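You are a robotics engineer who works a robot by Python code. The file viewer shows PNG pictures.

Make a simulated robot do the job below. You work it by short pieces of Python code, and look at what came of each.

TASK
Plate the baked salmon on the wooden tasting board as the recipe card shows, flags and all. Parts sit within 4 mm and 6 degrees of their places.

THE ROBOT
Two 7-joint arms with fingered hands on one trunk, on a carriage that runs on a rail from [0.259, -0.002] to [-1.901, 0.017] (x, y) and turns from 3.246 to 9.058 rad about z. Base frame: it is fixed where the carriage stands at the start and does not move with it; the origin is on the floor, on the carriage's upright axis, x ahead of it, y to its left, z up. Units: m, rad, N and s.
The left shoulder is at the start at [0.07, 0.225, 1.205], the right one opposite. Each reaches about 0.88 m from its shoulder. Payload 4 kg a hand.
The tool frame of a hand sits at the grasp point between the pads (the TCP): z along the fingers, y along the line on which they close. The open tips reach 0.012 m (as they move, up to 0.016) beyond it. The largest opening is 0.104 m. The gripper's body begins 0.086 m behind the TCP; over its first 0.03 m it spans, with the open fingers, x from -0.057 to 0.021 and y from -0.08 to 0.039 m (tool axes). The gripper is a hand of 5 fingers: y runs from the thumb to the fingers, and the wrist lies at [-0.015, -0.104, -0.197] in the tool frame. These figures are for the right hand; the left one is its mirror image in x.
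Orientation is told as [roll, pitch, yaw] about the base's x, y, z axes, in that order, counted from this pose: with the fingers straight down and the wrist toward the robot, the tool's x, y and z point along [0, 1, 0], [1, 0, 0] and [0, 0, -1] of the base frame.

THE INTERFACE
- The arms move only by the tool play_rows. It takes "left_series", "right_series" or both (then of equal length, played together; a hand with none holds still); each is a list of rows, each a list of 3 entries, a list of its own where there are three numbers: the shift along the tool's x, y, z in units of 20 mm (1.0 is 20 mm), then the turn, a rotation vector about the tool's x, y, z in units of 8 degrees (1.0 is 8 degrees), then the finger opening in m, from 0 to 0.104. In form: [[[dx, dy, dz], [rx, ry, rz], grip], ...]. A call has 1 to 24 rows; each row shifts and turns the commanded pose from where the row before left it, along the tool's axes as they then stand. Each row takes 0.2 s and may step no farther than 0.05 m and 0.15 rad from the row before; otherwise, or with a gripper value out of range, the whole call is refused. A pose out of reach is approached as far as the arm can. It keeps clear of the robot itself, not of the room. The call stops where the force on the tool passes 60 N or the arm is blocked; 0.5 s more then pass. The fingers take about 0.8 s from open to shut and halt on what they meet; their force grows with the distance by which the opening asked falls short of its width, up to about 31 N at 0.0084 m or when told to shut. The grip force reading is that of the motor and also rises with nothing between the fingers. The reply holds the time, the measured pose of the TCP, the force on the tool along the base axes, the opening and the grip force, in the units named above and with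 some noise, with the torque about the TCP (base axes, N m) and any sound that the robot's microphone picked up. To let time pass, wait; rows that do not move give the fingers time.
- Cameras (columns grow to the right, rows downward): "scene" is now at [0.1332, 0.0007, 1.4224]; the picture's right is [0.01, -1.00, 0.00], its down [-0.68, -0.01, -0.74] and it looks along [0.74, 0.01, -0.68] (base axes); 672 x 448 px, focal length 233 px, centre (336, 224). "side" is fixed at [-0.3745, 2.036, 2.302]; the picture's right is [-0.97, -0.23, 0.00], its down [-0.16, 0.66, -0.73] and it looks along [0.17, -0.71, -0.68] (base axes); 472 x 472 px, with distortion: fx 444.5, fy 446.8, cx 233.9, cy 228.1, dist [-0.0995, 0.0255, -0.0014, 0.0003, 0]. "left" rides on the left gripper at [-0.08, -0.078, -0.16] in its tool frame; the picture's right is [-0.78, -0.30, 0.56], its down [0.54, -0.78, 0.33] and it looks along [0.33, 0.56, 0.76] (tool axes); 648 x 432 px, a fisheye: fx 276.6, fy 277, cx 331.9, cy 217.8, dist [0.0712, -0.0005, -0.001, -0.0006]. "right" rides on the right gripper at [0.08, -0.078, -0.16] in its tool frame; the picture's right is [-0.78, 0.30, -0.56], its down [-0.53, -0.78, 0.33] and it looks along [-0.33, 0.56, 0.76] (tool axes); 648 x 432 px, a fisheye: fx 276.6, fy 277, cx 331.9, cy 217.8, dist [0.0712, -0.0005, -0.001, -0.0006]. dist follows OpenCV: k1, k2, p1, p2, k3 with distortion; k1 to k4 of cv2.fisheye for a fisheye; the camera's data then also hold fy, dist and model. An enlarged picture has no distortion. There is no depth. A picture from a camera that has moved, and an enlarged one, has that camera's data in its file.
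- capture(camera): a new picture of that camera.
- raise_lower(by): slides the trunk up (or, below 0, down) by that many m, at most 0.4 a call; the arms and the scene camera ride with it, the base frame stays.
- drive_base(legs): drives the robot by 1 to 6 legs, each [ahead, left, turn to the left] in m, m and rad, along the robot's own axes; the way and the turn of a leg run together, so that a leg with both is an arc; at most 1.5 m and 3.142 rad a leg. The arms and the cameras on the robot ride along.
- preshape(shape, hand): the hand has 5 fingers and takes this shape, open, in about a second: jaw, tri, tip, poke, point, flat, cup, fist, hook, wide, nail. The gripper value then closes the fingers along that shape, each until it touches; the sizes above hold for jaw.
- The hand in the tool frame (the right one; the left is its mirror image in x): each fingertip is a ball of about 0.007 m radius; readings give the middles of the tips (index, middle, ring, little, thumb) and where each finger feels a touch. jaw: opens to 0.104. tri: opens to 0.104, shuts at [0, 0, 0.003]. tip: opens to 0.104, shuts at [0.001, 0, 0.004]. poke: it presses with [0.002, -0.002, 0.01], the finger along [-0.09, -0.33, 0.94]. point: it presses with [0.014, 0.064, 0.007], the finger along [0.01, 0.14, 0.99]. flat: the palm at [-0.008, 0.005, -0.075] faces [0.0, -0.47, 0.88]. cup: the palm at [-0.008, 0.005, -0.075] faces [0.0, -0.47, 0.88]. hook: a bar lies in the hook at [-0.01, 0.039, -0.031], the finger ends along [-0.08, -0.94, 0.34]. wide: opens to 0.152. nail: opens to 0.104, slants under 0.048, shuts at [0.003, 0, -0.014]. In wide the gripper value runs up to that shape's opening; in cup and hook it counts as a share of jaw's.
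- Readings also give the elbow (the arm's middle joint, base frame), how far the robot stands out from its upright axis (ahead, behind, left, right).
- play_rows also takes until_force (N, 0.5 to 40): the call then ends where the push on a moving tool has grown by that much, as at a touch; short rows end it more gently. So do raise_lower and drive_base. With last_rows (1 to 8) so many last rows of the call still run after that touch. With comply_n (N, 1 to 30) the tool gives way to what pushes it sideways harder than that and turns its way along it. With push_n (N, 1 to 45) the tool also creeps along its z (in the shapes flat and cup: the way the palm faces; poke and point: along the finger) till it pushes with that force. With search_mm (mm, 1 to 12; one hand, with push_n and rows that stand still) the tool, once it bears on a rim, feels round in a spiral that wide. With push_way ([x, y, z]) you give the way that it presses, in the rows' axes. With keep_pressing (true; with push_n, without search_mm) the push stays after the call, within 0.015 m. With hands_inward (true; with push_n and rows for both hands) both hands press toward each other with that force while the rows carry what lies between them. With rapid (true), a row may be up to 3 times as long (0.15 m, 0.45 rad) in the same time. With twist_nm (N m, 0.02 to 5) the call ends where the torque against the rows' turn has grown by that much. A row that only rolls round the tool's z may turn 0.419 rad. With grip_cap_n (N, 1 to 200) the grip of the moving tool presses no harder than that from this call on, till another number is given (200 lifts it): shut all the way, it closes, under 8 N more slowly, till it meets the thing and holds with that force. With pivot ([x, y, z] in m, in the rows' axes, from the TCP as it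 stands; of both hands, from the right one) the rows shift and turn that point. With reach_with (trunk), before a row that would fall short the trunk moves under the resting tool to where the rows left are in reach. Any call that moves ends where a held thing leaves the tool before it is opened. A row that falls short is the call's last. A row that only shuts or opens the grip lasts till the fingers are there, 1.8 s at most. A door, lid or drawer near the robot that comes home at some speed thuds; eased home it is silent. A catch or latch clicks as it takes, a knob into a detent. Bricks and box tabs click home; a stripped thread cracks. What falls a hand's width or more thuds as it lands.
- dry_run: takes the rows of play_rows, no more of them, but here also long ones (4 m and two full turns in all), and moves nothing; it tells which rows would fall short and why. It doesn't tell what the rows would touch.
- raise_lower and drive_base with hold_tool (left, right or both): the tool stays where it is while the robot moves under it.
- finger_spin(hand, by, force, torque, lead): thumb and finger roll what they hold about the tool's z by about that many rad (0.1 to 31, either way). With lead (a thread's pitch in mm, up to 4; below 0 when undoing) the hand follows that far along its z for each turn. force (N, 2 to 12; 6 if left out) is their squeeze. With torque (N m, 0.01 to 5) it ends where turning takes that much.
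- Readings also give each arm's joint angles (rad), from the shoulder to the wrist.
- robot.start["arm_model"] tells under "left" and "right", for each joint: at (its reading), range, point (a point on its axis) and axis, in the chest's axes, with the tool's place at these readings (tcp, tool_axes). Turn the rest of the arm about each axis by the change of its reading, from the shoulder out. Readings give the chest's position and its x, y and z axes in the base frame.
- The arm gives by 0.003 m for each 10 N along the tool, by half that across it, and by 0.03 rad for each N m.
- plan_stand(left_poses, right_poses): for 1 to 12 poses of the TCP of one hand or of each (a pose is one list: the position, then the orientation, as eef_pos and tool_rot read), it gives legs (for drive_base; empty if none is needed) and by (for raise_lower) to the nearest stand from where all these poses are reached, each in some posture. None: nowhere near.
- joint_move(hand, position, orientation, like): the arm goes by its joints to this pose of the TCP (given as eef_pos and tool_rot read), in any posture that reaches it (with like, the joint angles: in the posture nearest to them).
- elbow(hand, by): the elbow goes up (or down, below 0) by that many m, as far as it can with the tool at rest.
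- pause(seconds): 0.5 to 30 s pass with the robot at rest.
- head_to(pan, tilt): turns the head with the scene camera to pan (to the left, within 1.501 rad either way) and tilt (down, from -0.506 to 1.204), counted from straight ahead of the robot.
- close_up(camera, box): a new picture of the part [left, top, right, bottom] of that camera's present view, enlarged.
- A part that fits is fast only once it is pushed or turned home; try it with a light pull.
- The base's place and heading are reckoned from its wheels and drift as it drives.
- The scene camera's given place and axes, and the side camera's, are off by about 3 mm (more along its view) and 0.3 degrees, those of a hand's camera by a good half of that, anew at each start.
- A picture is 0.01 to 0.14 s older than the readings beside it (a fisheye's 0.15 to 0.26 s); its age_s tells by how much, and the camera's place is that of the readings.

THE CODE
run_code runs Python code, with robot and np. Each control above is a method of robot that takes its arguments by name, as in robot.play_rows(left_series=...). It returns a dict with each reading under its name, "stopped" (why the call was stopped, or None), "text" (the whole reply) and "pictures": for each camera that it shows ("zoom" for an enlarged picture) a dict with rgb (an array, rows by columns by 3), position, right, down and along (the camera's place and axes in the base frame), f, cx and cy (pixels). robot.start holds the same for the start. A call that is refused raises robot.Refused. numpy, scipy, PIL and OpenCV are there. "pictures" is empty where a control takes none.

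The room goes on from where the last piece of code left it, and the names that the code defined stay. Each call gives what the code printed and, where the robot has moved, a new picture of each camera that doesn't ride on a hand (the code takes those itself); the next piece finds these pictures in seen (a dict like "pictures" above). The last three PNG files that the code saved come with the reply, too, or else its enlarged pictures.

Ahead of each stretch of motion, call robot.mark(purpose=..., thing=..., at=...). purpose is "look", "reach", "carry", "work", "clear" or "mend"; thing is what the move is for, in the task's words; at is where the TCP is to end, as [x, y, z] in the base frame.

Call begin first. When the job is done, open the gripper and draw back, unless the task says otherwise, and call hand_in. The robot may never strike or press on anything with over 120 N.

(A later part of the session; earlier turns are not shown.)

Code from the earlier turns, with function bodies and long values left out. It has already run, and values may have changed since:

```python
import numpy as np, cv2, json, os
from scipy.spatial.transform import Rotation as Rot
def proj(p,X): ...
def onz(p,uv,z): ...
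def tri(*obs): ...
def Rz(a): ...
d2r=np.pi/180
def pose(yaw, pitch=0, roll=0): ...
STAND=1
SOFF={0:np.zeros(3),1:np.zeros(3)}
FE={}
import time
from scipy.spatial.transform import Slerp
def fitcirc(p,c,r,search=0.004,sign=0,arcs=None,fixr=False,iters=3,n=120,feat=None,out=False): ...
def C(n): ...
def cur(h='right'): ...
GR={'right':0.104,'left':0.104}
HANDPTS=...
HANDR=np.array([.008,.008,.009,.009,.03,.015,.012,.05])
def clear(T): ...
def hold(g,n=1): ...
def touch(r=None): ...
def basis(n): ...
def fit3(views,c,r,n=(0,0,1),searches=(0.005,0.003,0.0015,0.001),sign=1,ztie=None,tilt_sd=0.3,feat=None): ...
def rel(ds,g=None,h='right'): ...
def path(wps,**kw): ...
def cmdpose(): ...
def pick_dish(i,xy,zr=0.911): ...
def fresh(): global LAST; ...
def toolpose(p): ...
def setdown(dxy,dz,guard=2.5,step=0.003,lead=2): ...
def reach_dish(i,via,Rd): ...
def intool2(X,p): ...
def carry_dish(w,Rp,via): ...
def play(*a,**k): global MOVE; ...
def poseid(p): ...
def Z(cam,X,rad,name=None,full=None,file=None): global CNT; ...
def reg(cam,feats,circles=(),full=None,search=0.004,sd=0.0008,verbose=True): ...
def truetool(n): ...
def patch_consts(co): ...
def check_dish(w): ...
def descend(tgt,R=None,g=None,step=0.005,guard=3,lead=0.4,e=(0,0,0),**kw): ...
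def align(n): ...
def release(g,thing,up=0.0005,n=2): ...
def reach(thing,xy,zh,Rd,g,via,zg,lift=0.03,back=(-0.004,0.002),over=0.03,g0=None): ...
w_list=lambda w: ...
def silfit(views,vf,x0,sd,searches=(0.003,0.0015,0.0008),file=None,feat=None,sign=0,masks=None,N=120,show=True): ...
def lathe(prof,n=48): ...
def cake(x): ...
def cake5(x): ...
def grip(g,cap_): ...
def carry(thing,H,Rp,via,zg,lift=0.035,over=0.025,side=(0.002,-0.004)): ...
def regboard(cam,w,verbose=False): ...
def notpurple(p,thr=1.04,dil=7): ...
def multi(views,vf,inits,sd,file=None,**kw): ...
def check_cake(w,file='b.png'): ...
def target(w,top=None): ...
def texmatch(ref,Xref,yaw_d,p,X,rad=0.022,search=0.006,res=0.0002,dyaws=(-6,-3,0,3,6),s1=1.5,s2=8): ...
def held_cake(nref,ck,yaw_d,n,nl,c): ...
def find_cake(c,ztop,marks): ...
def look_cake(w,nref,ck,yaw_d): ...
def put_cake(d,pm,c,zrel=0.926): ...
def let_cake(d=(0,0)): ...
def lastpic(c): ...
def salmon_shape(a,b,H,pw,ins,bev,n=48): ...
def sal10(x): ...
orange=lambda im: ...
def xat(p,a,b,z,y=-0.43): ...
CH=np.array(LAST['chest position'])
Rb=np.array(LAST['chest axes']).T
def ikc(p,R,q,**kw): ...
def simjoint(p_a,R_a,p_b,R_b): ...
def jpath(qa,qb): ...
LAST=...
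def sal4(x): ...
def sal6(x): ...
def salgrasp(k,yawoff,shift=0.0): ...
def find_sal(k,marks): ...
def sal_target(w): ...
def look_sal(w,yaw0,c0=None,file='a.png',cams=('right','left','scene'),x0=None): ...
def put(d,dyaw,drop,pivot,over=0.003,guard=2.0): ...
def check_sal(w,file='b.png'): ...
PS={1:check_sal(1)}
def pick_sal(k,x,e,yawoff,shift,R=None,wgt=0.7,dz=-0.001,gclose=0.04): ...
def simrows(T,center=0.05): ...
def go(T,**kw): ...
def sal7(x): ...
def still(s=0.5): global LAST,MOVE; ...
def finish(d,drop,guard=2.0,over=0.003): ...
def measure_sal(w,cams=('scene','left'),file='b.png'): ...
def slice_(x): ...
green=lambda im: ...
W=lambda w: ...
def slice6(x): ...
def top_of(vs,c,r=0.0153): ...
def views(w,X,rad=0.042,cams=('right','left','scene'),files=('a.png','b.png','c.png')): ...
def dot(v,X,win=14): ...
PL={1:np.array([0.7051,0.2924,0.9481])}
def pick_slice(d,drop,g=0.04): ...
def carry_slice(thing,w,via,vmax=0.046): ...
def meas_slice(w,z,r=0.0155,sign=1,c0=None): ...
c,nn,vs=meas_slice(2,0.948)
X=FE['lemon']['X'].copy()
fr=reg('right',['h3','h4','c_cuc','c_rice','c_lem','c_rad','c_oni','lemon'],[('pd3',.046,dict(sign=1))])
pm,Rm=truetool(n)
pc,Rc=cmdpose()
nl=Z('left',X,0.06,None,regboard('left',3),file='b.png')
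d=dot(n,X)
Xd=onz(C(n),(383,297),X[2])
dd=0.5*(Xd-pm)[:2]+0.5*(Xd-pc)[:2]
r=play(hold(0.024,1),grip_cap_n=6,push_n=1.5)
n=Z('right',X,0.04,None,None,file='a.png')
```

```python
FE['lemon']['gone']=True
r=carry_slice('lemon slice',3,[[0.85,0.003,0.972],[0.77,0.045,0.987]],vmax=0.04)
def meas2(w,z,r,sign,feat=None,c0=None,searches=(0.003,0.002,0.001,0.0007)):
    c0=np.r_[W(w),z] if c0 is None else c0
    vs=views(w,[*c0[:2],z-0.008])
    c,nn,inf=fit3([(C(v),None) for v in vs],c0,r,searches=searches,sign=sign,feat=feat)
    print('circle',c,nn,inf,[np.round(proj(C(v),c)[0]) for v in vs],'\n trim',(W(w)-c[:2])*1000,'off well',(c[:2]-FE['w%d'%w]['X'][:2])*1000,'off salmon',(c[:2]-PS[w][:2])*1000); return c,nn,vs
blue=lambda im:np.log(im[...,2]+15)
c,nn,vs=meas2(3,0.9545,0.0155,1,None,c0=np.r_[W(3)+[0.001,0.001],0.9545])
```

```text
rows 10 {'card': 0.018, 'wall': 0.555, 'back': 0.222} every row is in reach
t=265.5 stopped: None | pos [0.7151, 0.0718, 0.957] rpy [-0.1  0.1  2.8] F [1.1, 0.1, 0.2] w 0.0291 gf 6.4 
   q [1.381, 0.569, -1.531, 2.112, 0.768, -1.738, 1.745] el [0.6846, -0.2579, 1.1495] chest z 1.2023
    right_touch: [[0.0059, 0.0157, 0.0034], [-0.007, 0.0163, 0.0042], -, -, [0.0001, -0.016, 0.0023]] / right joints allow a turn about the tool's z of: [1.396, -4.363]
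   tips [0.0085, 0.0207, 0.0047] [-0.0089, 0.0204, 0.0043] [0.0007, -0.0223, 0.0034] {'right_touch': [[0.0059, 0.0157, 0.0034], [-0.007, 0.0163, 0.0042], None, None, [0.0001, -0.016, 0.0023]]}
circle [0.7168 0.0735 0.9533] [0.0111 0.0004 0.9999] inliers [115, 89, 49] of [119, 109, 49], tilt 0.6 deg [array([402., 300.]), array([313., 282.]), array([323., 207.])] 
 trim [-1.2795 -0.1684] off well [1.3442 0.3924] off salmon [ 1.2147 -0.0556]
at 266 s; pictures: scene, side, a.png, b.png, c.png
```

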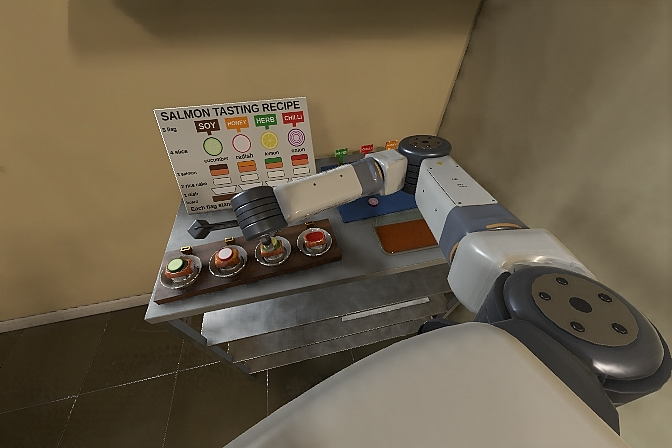

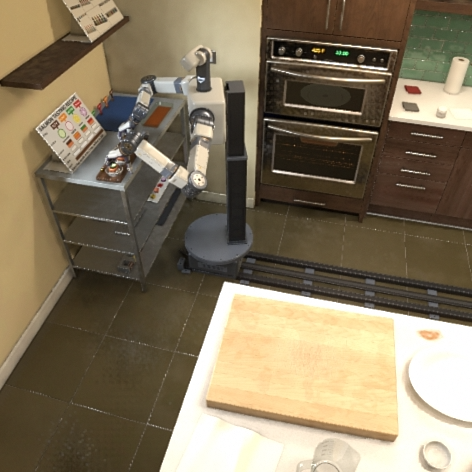

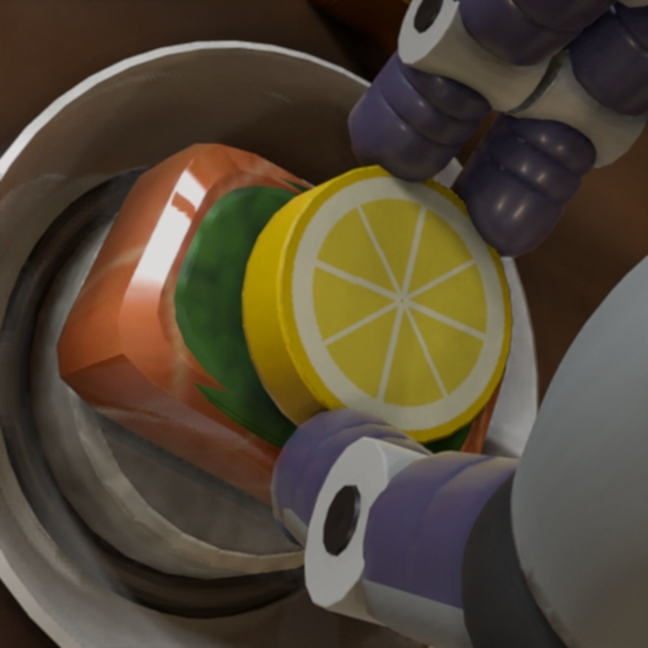

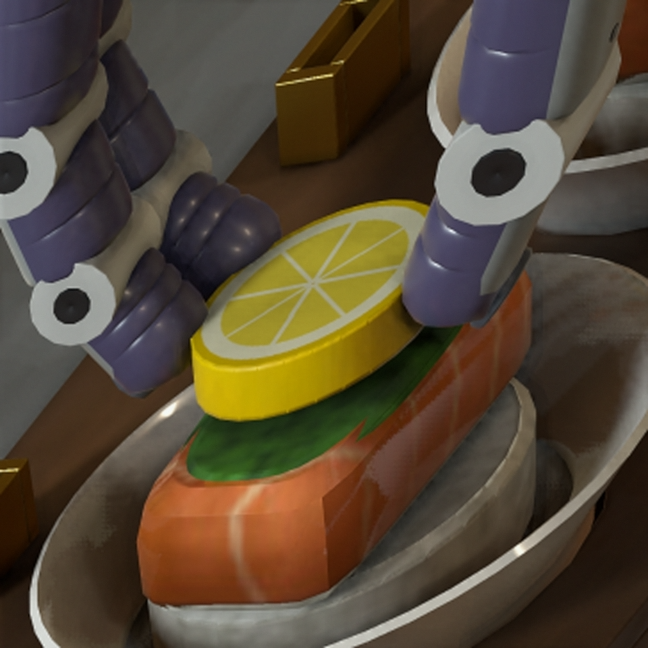

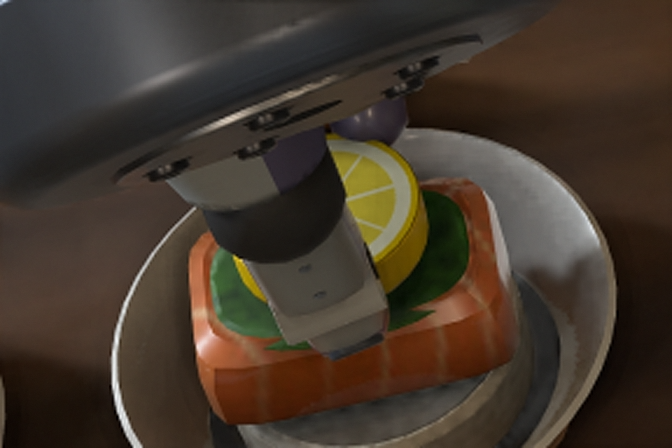

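```python
r=put(0.85*(W(3)-c[:2]),0,c[2]-0.948,cmdpose()[0],over=0.003,guard=1.5); still(); print(cmdpose()[0],LAST['right_mean force'])
c,nn,vs=meas2(3,0.948,0.0155,1)
if r['stopped'] and np.linalg.norm(W(3)-c[:2])<0.0015 and c[2]<0.9488:
    release(0.044,'lemon slice'); still(); c,nn,vs=meas2(3,0.948,0.0155,1); PL[3]=c
```

```text
t=268.0 stopped: stopped in row 6 (right hand): the force on the tool changed by as much as was asked; the commanded pose now lies on the row's line, as far along as the tool got | pos [0.7143, 0.074, 0.9514] rpy [0.1 0.1 2.8] F [-0.4, 0.5, 1.1] w 0.0287 gf 6.2 
   q [1.37, 0.569, -1.538, 2.114, 0.754, -1.735, 1.751] el [0.6786, -0.2612, 1.1439] chest z 1.2023
    right_touch: [[0.0062, 0.0161, 0.0035], [-0.0077, 0.0152, 0.0043], -, -, [-0.0002, -0.0158, 0.0025]] / right joints allow a turn about the tool's z of: [1.222, -4.538] / stopped in row 6 (right hand): the force on the tool changed by as much as was asked; the commanded pose now lies on the row's line, as far along as the tool got
   tips [0.0085, 0.0207, 0.0047] [-0.0089, 0.0204, 0.0043] [0.0007, -0.0223, 0.0034] {'right_touch': [[0.0062, 0.0161, 0.0035], [-0.0077, 0.0152, 0.0043], None, None, [-0.0002, -0.0158, 0.0025]]}
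[0.7144 0.0728 0.9511] [0.12, 0.34, 1.2]
circle [0.7154 0.0738 0.9479] [-0.0007  0.0009  1.    ] inliers [90, 111, 52] of [119, 112, 59], tilt 0.1 deg [array([397., 296.]), array([302., 278.]), array([314., 203.])] 
 trim [ 0.1353 -0.4538] off well [-0.0706  0.6778] off salmon [-0.2001  0.2298]
t=270.1 stopped: None | pos [0.7142, 0.074, 0.9515] rpy [0.1 0.1 2.8] F [0.2, 0.8, -0.2] w 0.0436 gf 0.0 
   q [1.37, 0.567, -1.536, 2.114, 0.754, -1.735, 1.751] el [0.6786, -0.2612, 1.1439] chest z 1.2023
    right joints allow a turn about the tool's z of: [1.222, -4.538]
   tips [0.0095, 0.029, 0.0041] [-0.0089, 0.0286, 0.0039] [0.0002, -0.0313, 0.0026] {}
circle [0.7151 0.0737 0.9484] [-0.0061  0.0272  0.9996] inliers [59, 111, 56] of [120, 120, 60], tilt 1.6 deg [array([398., 298.]), array([304., 275.]), array([314., 203.])] 
 trim [ 0.4112 -0.4116] off well [-0.3464  0.6356] off salmon [-0.4759  0.1876]
at 271 s; pictures: scene, side, a.png, b.png, c.png
```

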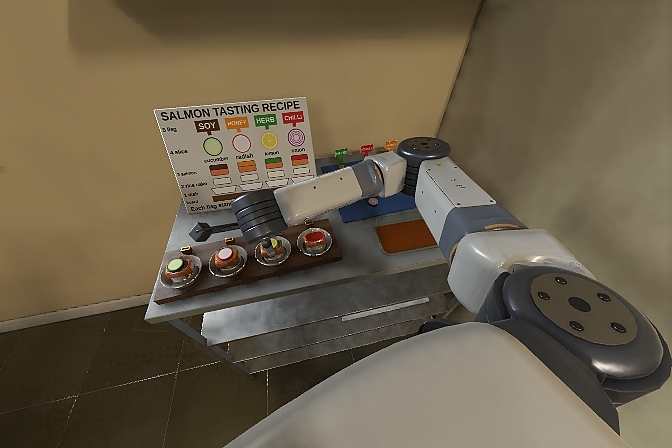

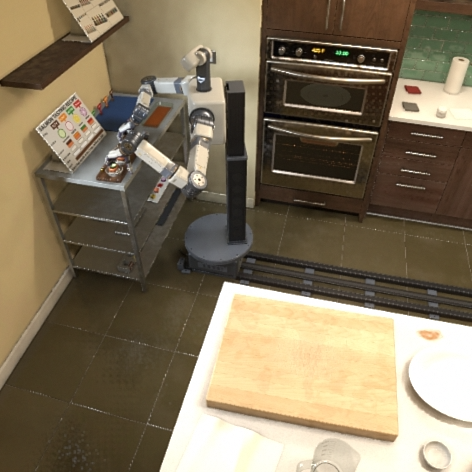

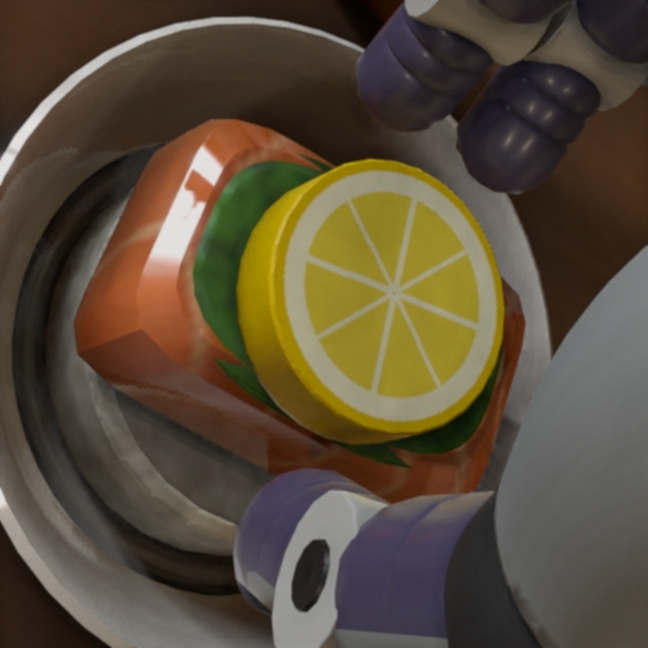

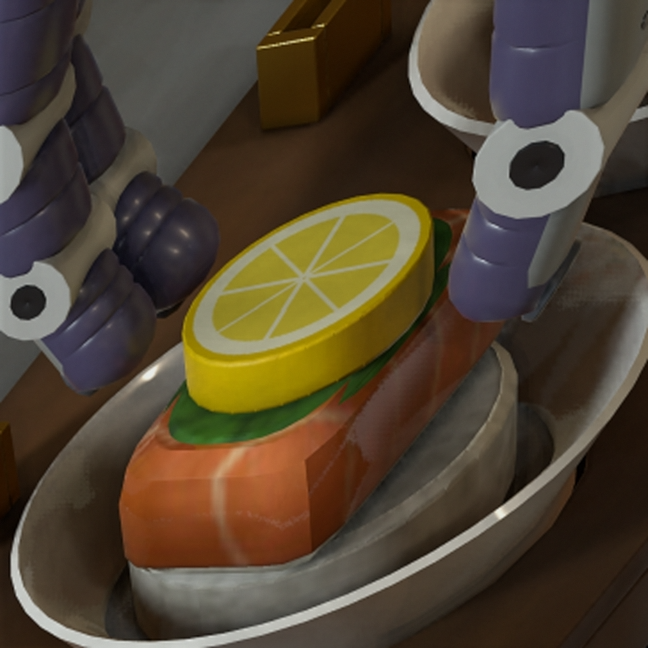

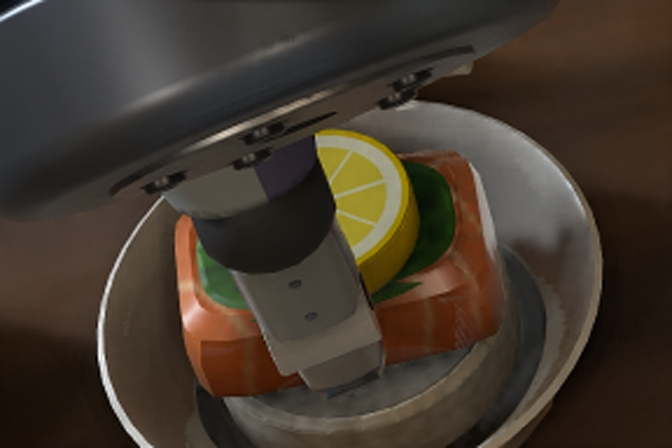

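```python
X=FE['onion']['X'].copy(); print(X)
r=reach('onion slice',X[:2],0.911,pose(3),0.044,[[0.745,0.0,0.99],[0.825,-0.19,0.975]],0.8995,lift=0.03,back=(-0.003,0.005),over=0.03)
still()
fr=reg('right',['h3','h4','c_lem','c_oni','fherb','fchilli','fhoney','fsoy','onion'],[('pd4',.046,dict(sign=1))]); n=Z('right',X,0.042,None,fr,file='a.png')
pm,Rm=truetool(n); pc,Rc=cmdpose(); 
nl=Z('left',X,0.05,None,regboard('left',3),file='b.png')
d=dot(n,X); Xd=onz(C(n),d[0],X[2]); print(d,Xd,pm-pc,'slice-tool',(Xd-pm)*1000,fitcirc(C(n),X,0.0155,0.002,sign=1))
```

```text
[ 0.8544 -0.253   0.8957]
rows 13 {'card': 0.137, 'wall': 0.317, 'back': 0.248} every row is in reach
t=273.5 stopped: None | pos [0.8526, -0.2513, 0.9109] rpy [0.1 0.2 2.8] F [0.5, -0.2, 0.1] w 0.0436 gf 0.1 
   q [1.182, 1.41, -1.44, 1.906, 0.878, -0.939, 1.016] el [0.5253, -0.4875, 1.1817] chest z 1.2035
    right joints allow a turn about the tool's z of: [2.269, -3.491]
   reg right ['fherb', 'fchilli', 'fhoney', 'fsoy'] shift(base) mm [-0.3 -1.  -0.1] res [0.1 0.  0.  0.1]
Traceback (most recent call last):
  File "code123", line 6, in <module>
    nl=Z('left',X,0.05,None,regboard('left',3),file='b.png')
  File "code42", line 11, in Z
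    p=zoom_at(cam,X,rad,name,file,full); p['stand']=STAND; p['pid']=(cam,STAND,MOVE); return name
  File "code18", line 12, in zoom_at
    p=zoom(cam,box,name,file); p['cam']=cam; return p
  File "code4", line 39, in zoom
    r=robot.close_up(camera=cam,box=[int(round(b)) for b in box]); p=r['pictures']['zoom']
Refused: -5 is not a number from 0 to 432
at 274 s; pictures: scene, side, a.png
```

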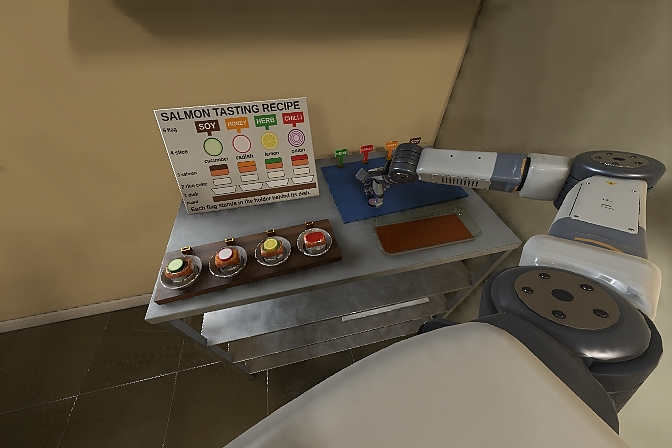

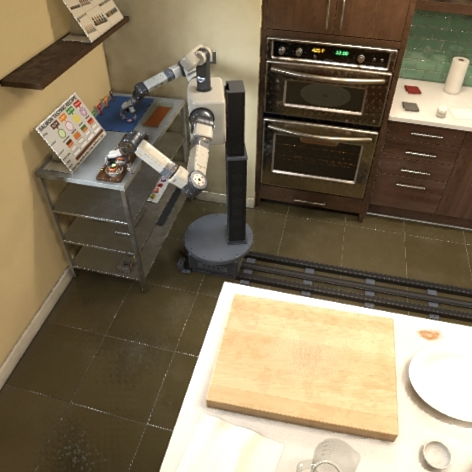

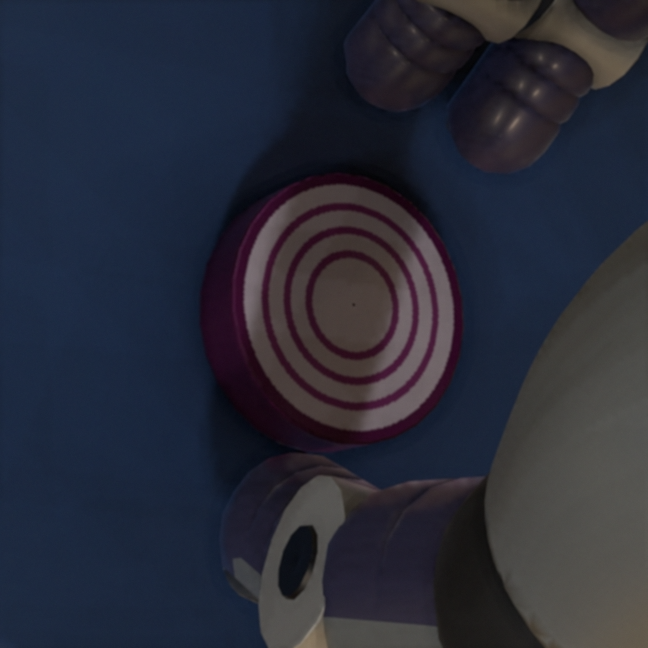

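```python
Xd=onz(C(n),(353.5,304.5),X[2]); print(Xd,pm-pc,(Xd-pm)*1000)
dd=0.7*(Xd-pm)[:2]+0.3*(Xd-pc)[:2]; print(dd)
assert np.linalg.norm(dd)<0.004
r=pick_slice(dd,0.0118)
assert r['stopped'] and cmdpose()[0][2]<0.9012
r=play(hold(0.024,1),grip_cap_n=6,push_n=1.5); touch(); print(cmdpose()[0]); time.sleep(0.4)
n=Z('right',X,0.04,None,None,file='a.png')
```

```text
[ 0.8544 -0.253   0.8957] [-0.0004  0.0017 -0.0004] [  0.7057  -2.0738 -14.734 ]
[ 0.0006 -0.0016]
t=275.8 stopped: stopped in row 7 (right hand): the force on the tool changed by as much as was asked; the commanded pose now lies on the row's line, as far along as the tool got | pos [0.8549, -0.2537, 0.9] rpy [0.1 0.1 2.8] F [-0.3, 0.0, 0.3] w 0.0403 gf 0.0 
   q [1.162, 1.407, -1.445, 1.89, 0.859, -0.915, 1.025] el [0.5251, -0.4852, 1.1777] chest z 1.2034
    right joints allow a turn about the tool's z of: [2.269, -3.316] / stopped in row 7 (right hand): the force on the tool changed by as much as was asked; the commanded pose now lies on the row's line, as far along as the tool got
   tips [0.0088, 0.0274, 0.004] [-0.0091, 0.0275, 0.0044] [-0.0006, -0.0281, 0.0035] {}
cmd [ 0.8544 -0.2544  0.9002]
t=277.2 stopped: None | pos [0.8541, -0.2545, 0.8999] rpy [0.1 0.2 2.8] F [0.0, -0.8, 2.0] w 0.0305 gf 6.2 
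   q [1.161, 1.408, -1.447, 1.89, 0.86, -0.911, 1.023] el [0.5251, -0.4852, 1.1777] chest z 1.2035
    right_touch: [[0.0071, 0.0174, 0.0039], [-0.006, 0.0151, 0.0031], -, -, [0.0023, -0.0193, 0.0055]] / right joints allow a turn about the tool's z of: [2.269, -3.316]
   tips [0.0092, 0.021, 0.0042] [-0.0095, 0.0207, 0.0031] [-0.0003, -0.0217, 0.0029] {'right_touch': [[0.0071, 0.0174, 0.0039], [-0.006, 0.0151, 0.0031], None, None, [0.0023, -0.0193, 0.0055]]}
[ 0.8542 -0.2536  0.899 ]
at 277 s; pictures: scene, side, a.png
```

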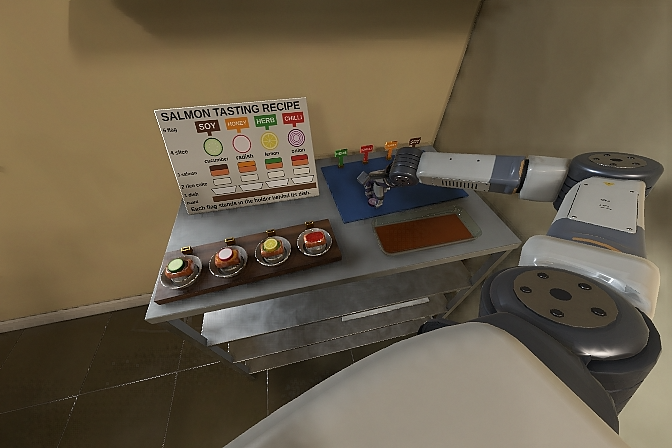

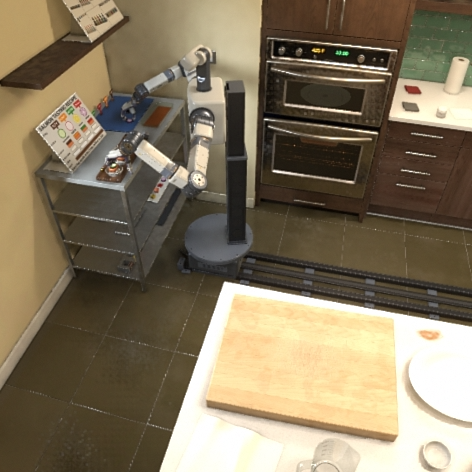

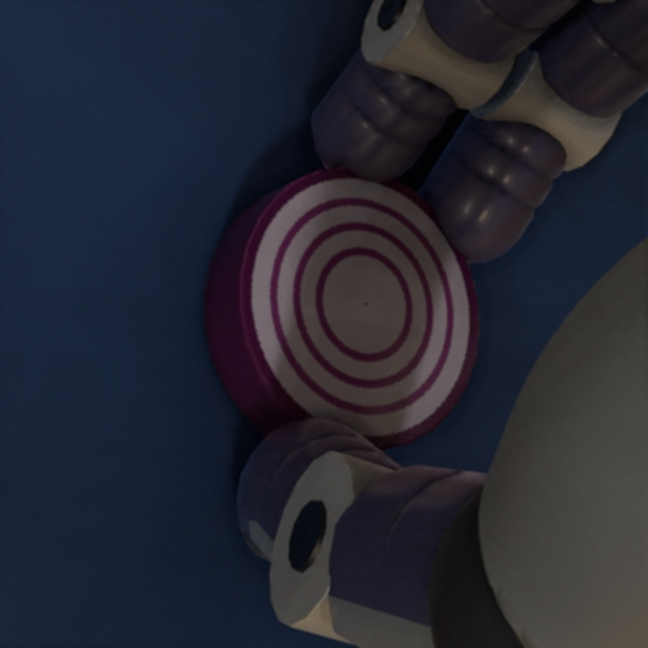

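```python
FE['onion']['gone']=True
r=carry_slice('onion slice',4,[[0.82,-0.20,0.972],[0.752,-0.095,0.987]],vmax=0.04)
c,nn,vs=meas2(4,0.9538,0.0155,1,c0=np.r_[W(4)+[0.001,0.001],0.9538],searches=(0.002,0.0015,0.001,0.0007))
```

```text
rows 11 {'card': 0.155, 'wall': 0.316, 'back': 0.254} every row is in reach
t=279.9 stopped: None | pos [0.7203, -0.0368, 0.9563] rpy [-0.1  0.1  2.8] F [-0.5, 0.0, 0.1] w 0.0291 gf 3.6 
   q [1.274, 0.935, -1.428, 2.323, 0.731, -1.651, 1.599] el [0.6362, -0.3772, 1.1444] chest z 1.2049
    right_touch: [[0.0084, 0.0169, 0.0035], [-0.0061, 0.0152, 0.0042], -, -, [0.0013, -0.0158, 0.0028]] / right joints allow a turn about the tool's z of: [1.396, -4.363]
   tips [0.0092, 0.0214, 0.0044] [-0.0087, 0.0201, 0.0034] [0.0012, -0.0217, 0.0025] {'right_touch': [[0.0084, 0.0169, 0.0035], [-0.0061, 0.0152, 0.0042], None, None, [0.0013, -0.0158, 0.0028]]}
circle [ 0.7204 -0.0342  0.9549] [ 0.0279 -0.0194  0.9994] inliers [114, 34, 22] of [115, 59, 52], tilt 1.9 deg [array([384., 304.]), array([334., 191.]), array([309., 205.])] 
 trim [ 0.1281 -3.3581] off well [-0.4756  2.7288] off salmon [0.2194 3.9874]
at 280 s; pictures: scene, side, a.png, b.png, c.png
```

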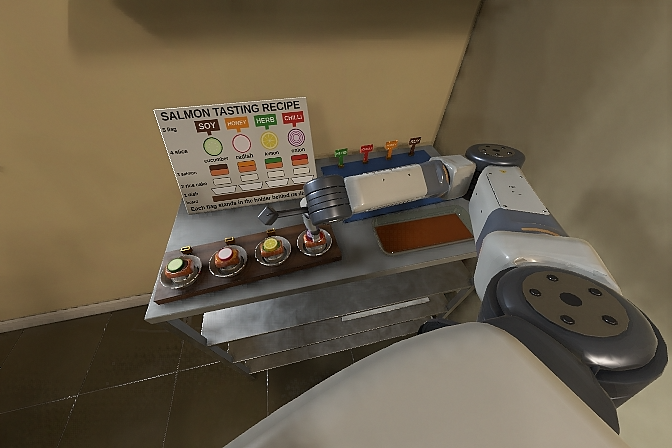

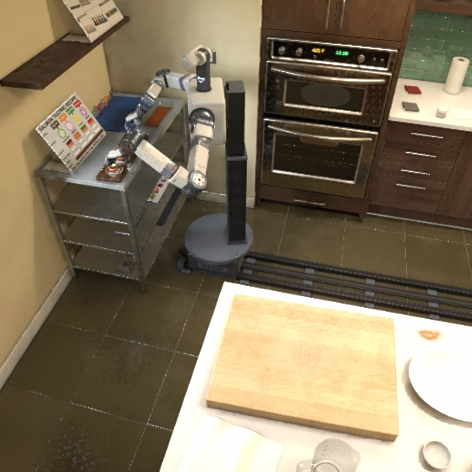

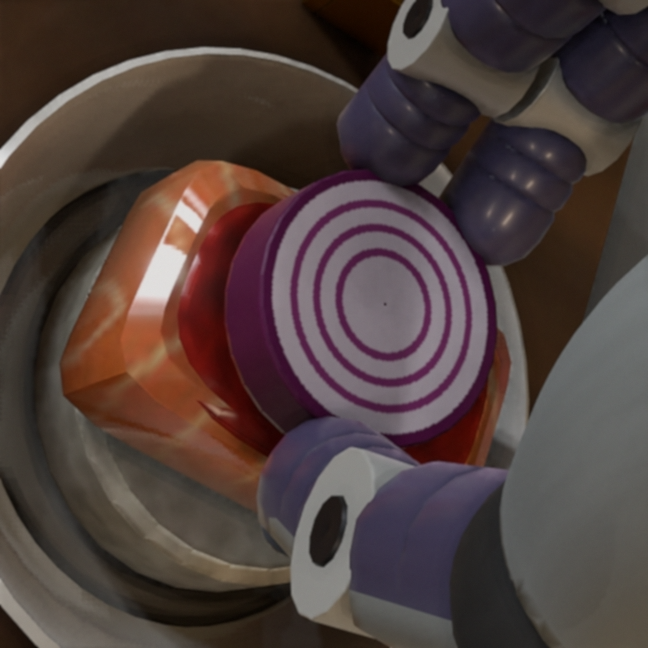

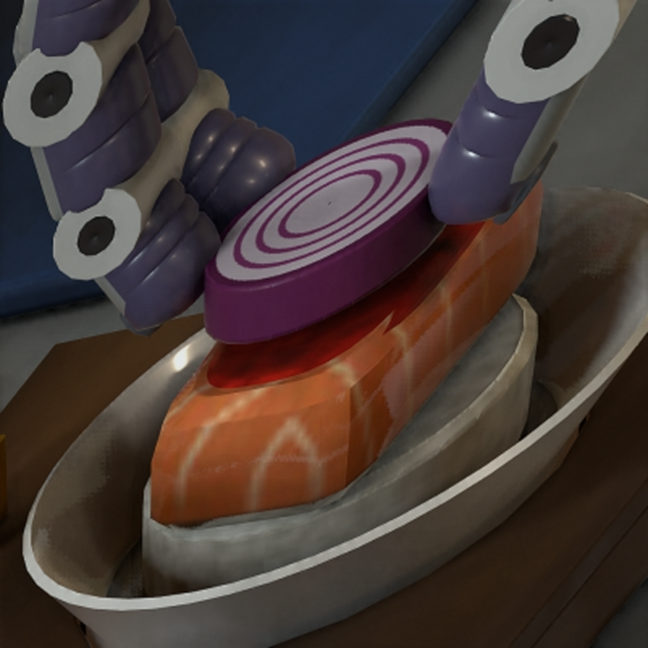

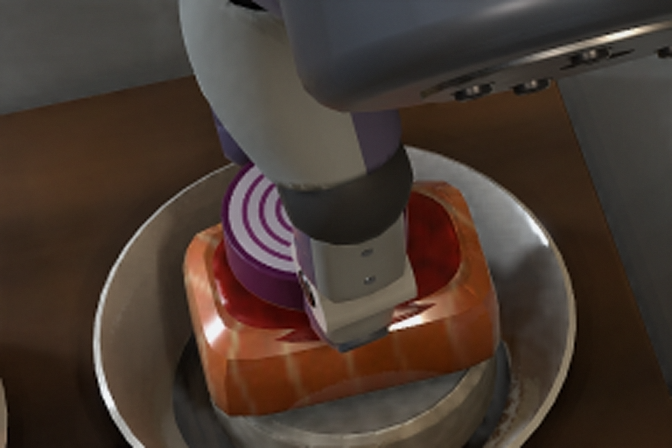

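```python
Xd,e_=tri((C(vs[0]),(385,303.5)),(C(vs[1]),(329.5,203))); print(Xd,e_)
c,nn,inf=fit3([(C(v),None) for v in vs],Xd,0.0155,searches=(0.0008,0.0006),sign=1); print(c,nn,inf,(W(4)-c[:2])*1000)
assert np.linalg.norm(c-Xd)<0.001
r=put(0.85*(W(4)-c[:2]),0,c[2]-0.948,cmdpose()[0],over=0.003,guard=1.5); still(); print(cmdpose()[0],LAST['right_mean force'])
def meas_oni(w=4):
    vs=views(w,[*W(w),0.94]); ds=[dot(v,[*W(w),0.948],14) for v in vs[:2]]; Xd,e_=tri(*[(C(v),d[0]) for v,d in zip(vs,ds)])
    c,nn,inf=fit3([(C(v),None) for v in vs],Xd,0.0155,searches=(0.0008,0.0006),sign=1); print(ds,Xd,e_,c,inf,'\n trim',(W(w)-c[:2])*1000,'off well',(c[:2]-FE['w%d'%w]['X'][:2])*1000,'off salmon',(c[:2]-PS[w][:2])*1000); return c
c=meas_oni()
```

```text
[ 0.7217 -0.0354  0.9525] [2.1359959122662294e-05, 2.1359959122486002e-05]
[ 0.7215 -0.0351  0.9526] [ 0.0143 -0.0015  0.9999] inliers [115, 111, 44] of [115, 111, 45], tilt 0.8 deg [-1.013  -2.5115]
t=282.4 stopped: stopped in row 6 (right hand): the force on the tool changed by as much as was asked; the commanded pose now lies on the row's line, as far along as the tool got | pos [0.7195, -0.0404, 0.9521] rpy [0.1 0.1 2.8] F [-0.2, -0.7, 0.4] w 0.0296 gf 5.2 
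   q [1.26, 0.948, -1.433, 2.325, 0.716, -1.639, 1.597] el [0.632, -0.381, 1.1418] chest z 1.2049
    right_touch: [[0.0083, 0.0162, 0.0036], [-0.0062, 0.0145, 0.0037], -, -, [0.0022, -0.0175, 0.0034]] / right joints allow a turn about the tool's z of: [1.396, -4.363] / stopped in row 6 (right hand): the force on the tool changed by as much as was asked; the commanded pose now lies on the row's line, as far along as the tool got
   tips [0.0092, 0.0214, 0.0044] [-0.0087, 0.0201, 0.0034] [0.0007, -0.0233, 0.003] {'right_touch': [[0.0083, 0.0162, 0.0036], [-0.0062, 0.0145, 0.0037], None, None, [0.0022, -0.0175, 0.0034]]}
[ 0.7197 -0.0398  0.9518] [-0.03, 0.15, 0.76]
[((np.int64(397), np.int64(303)), -18.5233154296875), ((np.int64(316), np.int64(201)), -32.609710693359375)] [ 0.7204 -0.036   0.9515] [0.0014685216341955, 0.0014685216341951408] [ 0.7197 -0.036   0.9513] inliers [67, 36, 44] of [79, 50, 61], tilt 0.7 deg 
 trim [ 0.8581 -1.561 ] off well [-1.2056  0.9317] off salmon [-0.5106  2.1903]
at 283 s; pictures: scene, side, a.png, b.png, c.png
```

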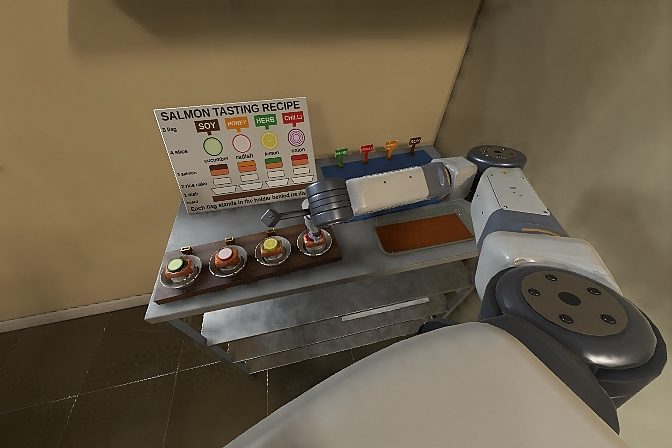

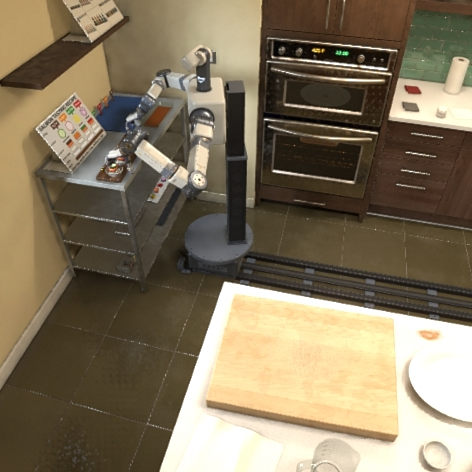

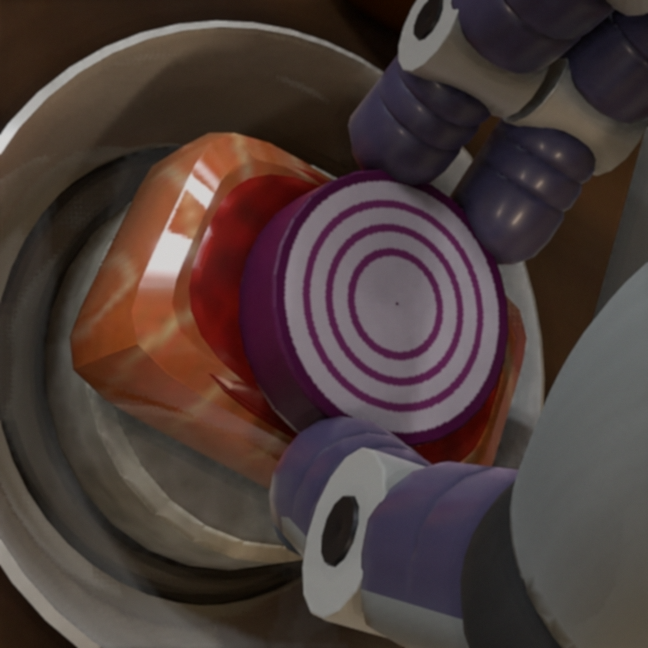

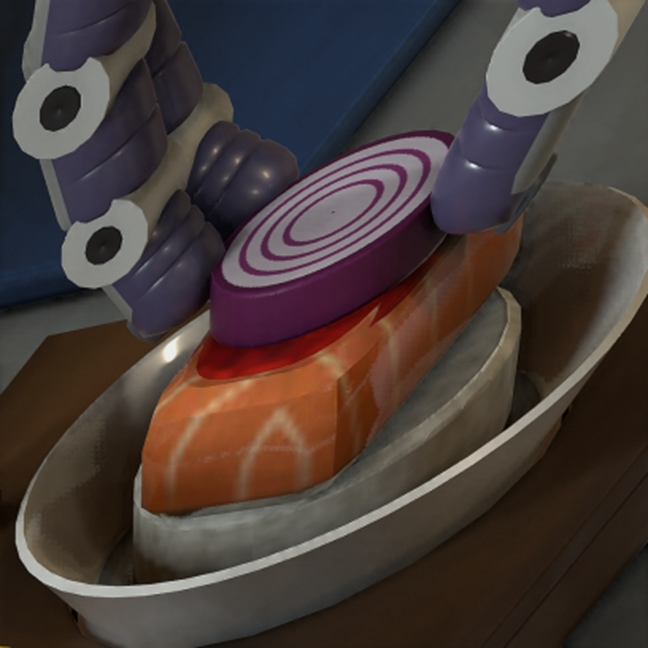

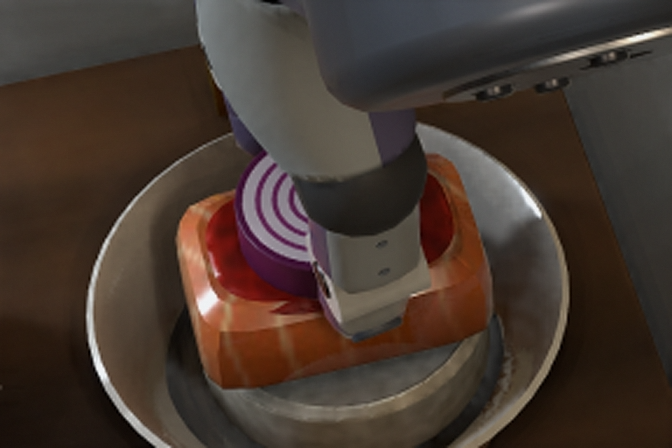

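```python
nR,nL,nS=lastpic('R'),lastpic('L'),lastpic('S')
Xd,e_=tri((C(nR),(397,303)),(C(nL),(332,212))); print(Xd,e_,(W(4)-Xd[:2])*1000)
if np.linalg.norm(W(4)-Xd[:2])<0.0015 and Xd[2]<0.9488:
    release(0.044,'onion slice'); still()
    vs=views(4,[*W(4),0.94]); c,nn,inf=fit3([(C(v),None) for v in vs],Xd,0.0155,searches=(0.0012,0.0008,0.0006),sign=1); PL[4]=c
    print(c,inf,'off well',(c[:2]-FE['w4']['X'][:2])*1000,'off salmon',(c[:2]-PS[4][:2])*1000,[np.round(proj(C(v),c)[0]) for v in vs])
```

```text
[ 0.7205 -0.0379  0.9481] [6.537401836598714e-05, 6.537401836613155e-05] [-0.0103  0.341 ]
t=284.5 stopped: None | pos [0.7195, -0.0406, 0.9523] rpy [0.1 0.1 2.8] F [-1.0, 0.1, 0.3] w 0.0441 gf 0.1 
   q [1.262, 0.948, -1.431, 2.327, 0.717, -1.641, 1.595] el [0.632, -0.381, 1.1418] chest z 1.2049
    right joints allow a turn about the tool's z of: [1.396, -4.363]
   tips [0.0091, 0.0284, 0.0045] [-0.0088, 0.0295, 0.004] [-0.0003, -0.0303, 0.003] {}
[ 0.7204 -0.0382  0.9478] inliers [120, 120, 44] of [120, 120, 46], tilt 0.1 deg off well [-0.4634 -1.2832] off salmon [ 0.2317 -0.0246] [array([399., 297.]), array([334., 212.]), array([327., 198.])]
at 285 s; pictures: scene, side, a.png, b.png, c.png
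```

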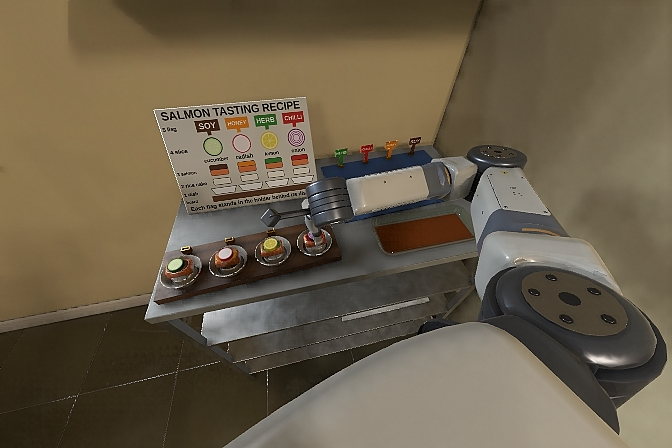

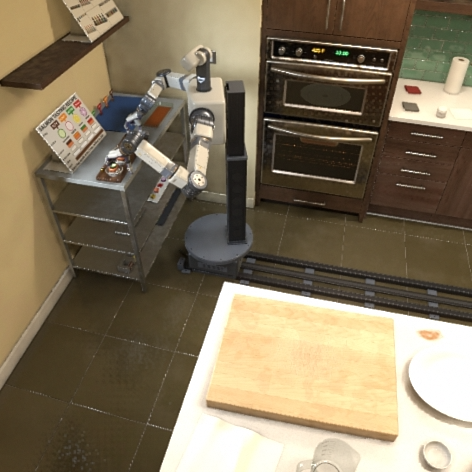

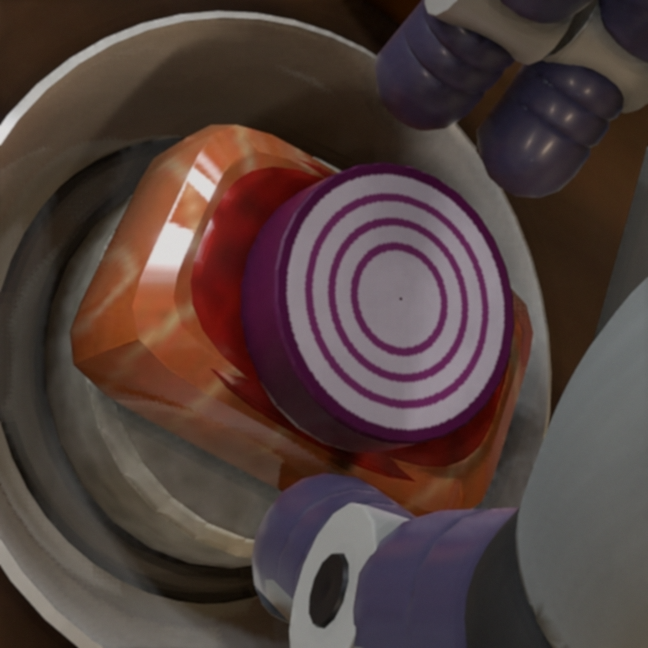

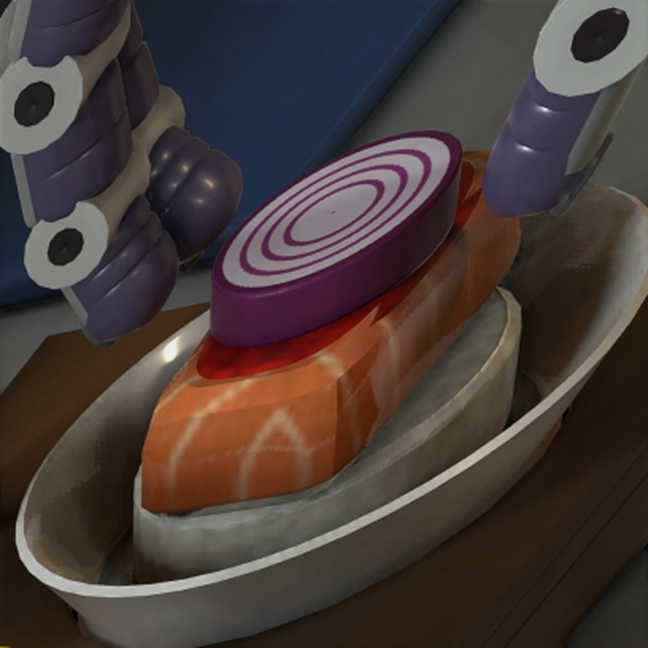

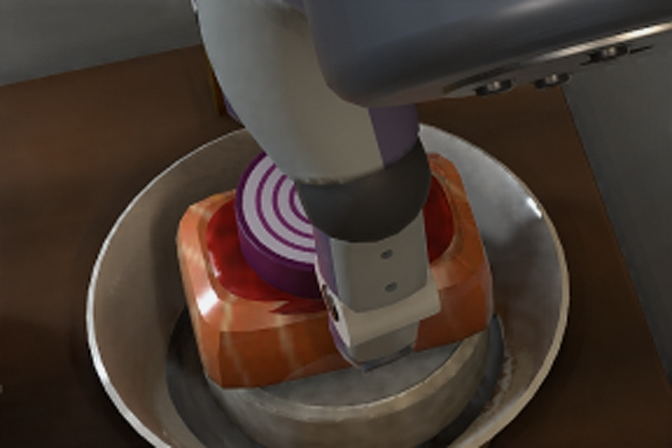

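```python
print(robot.start['arm_model']['right'] if 0 else '')
CH0,Rb0=CH.copy(),Rb.copy(); print(CH0,np.degrees(np.arctan2(Rb0[1,0],Rb0[0,0])))
FL={'soy':'fsoy','honey':'fhoney','herb':'fherb','chilli':'fchilli'}
q0=np.array(LAST['right_joint angles'])
def test(x,hd,items):
    global CH,Rb
    CH=np.array([x+0.0025,-0.002,1.204]); Rb=Rz(hd*d2r); out=[]
    for nm,p,R in items:
        q=q0.copy(); p0,Ra=cur()
        for s in np.linspace(0,1,12)[1:]:
            q,e,el=ikc(p0+(p-p0)*s,Slerp([0,1],Rot.from_matrix([Ra,R]))(s).as_matrix(),q,center=0.05,it=40)
        out.append('   %-12s e %.4f q %s el %s'%(nm,e,np.round(q,2),np.round(el,2)))
    print(x,hd); print('\n'.join(out)); CH,Rb=CH0,Rb0
def items(rs):
    it=[]
    for i,((k,f),ro) in enumerate(zip(FL.items(),rs)):
        it+=[(k+' %d'%ro,FE[f]['X']+[0.0015,0,0.005],pose(3,0,ro)),('h%d'%(i+1),FE['h%d'%(i+1)]['X']+[0,0,0.052],pose(3,0,ro))]
    return it
test(0.214,18.4,items((-30,-20,0,0)))
test(0.255,18.4,items((-25,-10,0,0)))
test(0.255,24,items((-18,0,0,0)))
test(0.255,30,items((-12,0,0,0)))
```

```text
[ 0.2174 -0.003   1.2047] 18.366101157427416
0.214 18.4
   soy -30      e 0.0541 q [ 1.36  0.77 -1.1   0.26  0.88 -0.74 -0.29] el [ 0.66 -0.33  1.16]
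   h1           e 0.0844 q [ 1.46 -0.37 -1.59  0.54  0.72 -1.74  1.08] el [0.6  0.04 1.17]
   honey -20    e 0.0000 q [ 1.29  0.8  -0.98  0.56  0.83 -0.94 -0.06] el [ 0.66 -0.34  1.15]
   h2           e 0.0000 q [ 1.57  0.05 -1.7   1.38  0.94 -1.76  1.46] el [ 0.68 -0.08  1.2 ]
   herb 0       e 0.0000 q [ 1.25  0.72 -1.01  0.84  0.95 -1.05  0.35] el [ 0.66 -0.31  1.13]
   h3           e 0.0000 q [ 1.37  0.58 -1.45  1.91  0.77 -1.63  1.54] el [ 0.68 -0.26  1.15]
   chilli 0     e 0.0000 q [ 1.25  0.8  -0.93  0.67  1.07 -1.    0.07] el [ 0.66 -0.34  1.14]
   h4           e 0.0000 q [ 1.25  0.91 -1.31  2.1   0.76 -1.56  1.39] el [ 0.64 -0.37  1.14]
0.255 18.4
   soy -25      e 0.0000 q [ 1.19  0.98 -0.93  0.65  0.86 -0.9  -0.16] el [ 0.66 -0.39  1.14]
   h1           e 0.0091 q [ 1.52 -0.37 -1.69  0.85  0.91 -1.79  1.31] el [0.64 0.04 1.19]
   honey -10    e 0.0000 q [ 1.16  1.   -0.94  0.86  1.02 -1.    0.04] el [ 0.66 -0.4   1.14]
   h2           e 0.0000 q [ 1.57  0.15 -1.68  1.62  0.95 -1.72  1.67] el [ 0.73 -0.11  1.2 ]
   herb 0       e 0.0000 q [ 1.19  0.87 -1.04  1.14  0.95 -1.1   0.52] el [ 0.68 -0.36  1.13]
   h3           e 0.0000 q [ 1.4   0.58 -1.51  2.03  0.79 -1.69  1.66] el [ 0.73 -0.26  1.16]
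   chilli 0     e 0.0000 q [ 1.15  0.97 -0.96  1.02  1.08 -1.03  0.27] el [ 0.66 -0.39  1.13]
   h4           e 0.0000 q [ 1.26  0.93 -1.35  2.23  0.76 -1.62  1.5 ] el [ 0.68 -0.37  1.14]
0.255 24
   soy -18      e 0.0000 q [ 1.08  1.13 -0.8   0.66  1.03 -0.91 -0.24] el [ 0.67 -0.4   1.14]
   h1           e 0.0000 q [ 1.57 -0.15 -1.71  1.14  0.99 -1.77  1.52] el [0.69 0.02 1.2 ]
   honey 0      e 0.0000 q [ 1.03  1.16 -0.79  0.84  1.26 -0.99 -0.05] el [ 0.66 -0.4   1.14]
   h2           e 0.0000 q [ 1.46  0.38 -1.56  1.83  0.83 -1.71  1.77] el [ 0.75 -0.15  1.17]
   herb 0       e 0.0000 q [ 1.11  1.03 -0.99  1.24  0.97 -1.09  0.56] el [ 0.69 -0.37  1.13]
   h3           e 0.0000 q [ 1.37  0.71 -1.48  2.11  0.79 -1.72  1.69] el [ 0.74 -0.26  1.15]
   chilli 0     e 0.0000 q [ 1.04  1.14 -0.89  1.11  1.12 -1.02  0.3 ] el [ 0.66 -0.4   1.14]
   h4           e 0.0000 q [ 1.19  1.07 -1.28  2.31  0.76 -1.64  1.52] el [ 0.69 -0.37  1.14]
0.255 30
   soy -12      e 0.0000 q [ 0.93  1.29 -0.69  0.63  1.26 -0.91 -0.33] el [ 0.67 -0.39  1.15]
   h1           e 0.0000 q [ 1.57  0.07 -1.69  1.37  0.99 -1.76  1.68] el [0.73 0.   1.2 ]
   honey 0      e 0.0000 q [ 0.83  1.35 -0.73  0.92  1.4  -0.93 -0.03] el [ 0.66 -0.41  1.16]
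   h2           e 0.0000 q [ 1.45  0.52 -1.55  1.92  0.83 -1.75  1.81] el [ 0.77 -0.14  1.17]
   herb 0       e 0.0000 q [ 0.98  1.21 -0.9   1.33  1.01 -1.07  0.59] el [ 0.69 -0.37  1.14]
   h3           e 0.0000 q [ 1.32  0.85 -1.42  2.2   0.78 -1.76  1.72] el [ 0.75 -0.26  1.15]
   chilli 0     e 0.0000 q [ 0.87  1.32 -0.8   1.19  1.2  -0.97  0.33] el [ 0.67 -0.4   1.15]
   h4           e 0.0000 q [ 1.07  1.23 -1.17  2.38  0.76 -1.63  1.54] el [ 0.69 -0.37  1.15]
at 285 s; pictures: none, as the robot has not moved
```

```python
print(STAND,SOFF)
print(HANDPTS,HANDR)
f=reg('scene',['h1','h2','h3','c_rice','c_cuc','fherb','fchilli','fhoney','fsoy'])
Z('scene',FE['fsoy']['X']-[0,0,0.025],0.06,None,f,file='a.png'); Z('scene',FE['fhoney']['X']-[0,0,0.025],0.06,None,f,file='b.png')
f=regboard('right',4); Z('right',FE['h3']['X'],0.02,None,f,file='c.png')
```

```text
1 {0: array([-0.001 ,  0.0003, -0.0006]), 1: array([0., 0., 0.])}
[[ 0.0095  0.058   0.003 ]
 [-0.0095  0.059   0.004 ]
 [-0.0095  0.066  -0.03  ]
 [ 0.     -0.059   0.002 ]
 [ 0.08   -0.078  -0.16  ]
 [ 0.      0.035  -0.085 ]
 [-0.05    0.03   -0.08  ]
 [-0.015  -0.104  -0.197 ]] [0.008 0.008 0.009 0.009 0.03  0.015 0.012 0.05 ]
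   reg scene ['h1', 'h2', 'h3', 'c_rice', 'c_cuc', 'fherb', 'fchilli', 'fhoney', 'fsoy'] shift(base) mm [-0.1 -0.1  0.1] res [0.1 0.  0.  0.  0.  0.1 0.  0.1 0. ]
at 285 s; pictures: a.png, b.png, c.png
```

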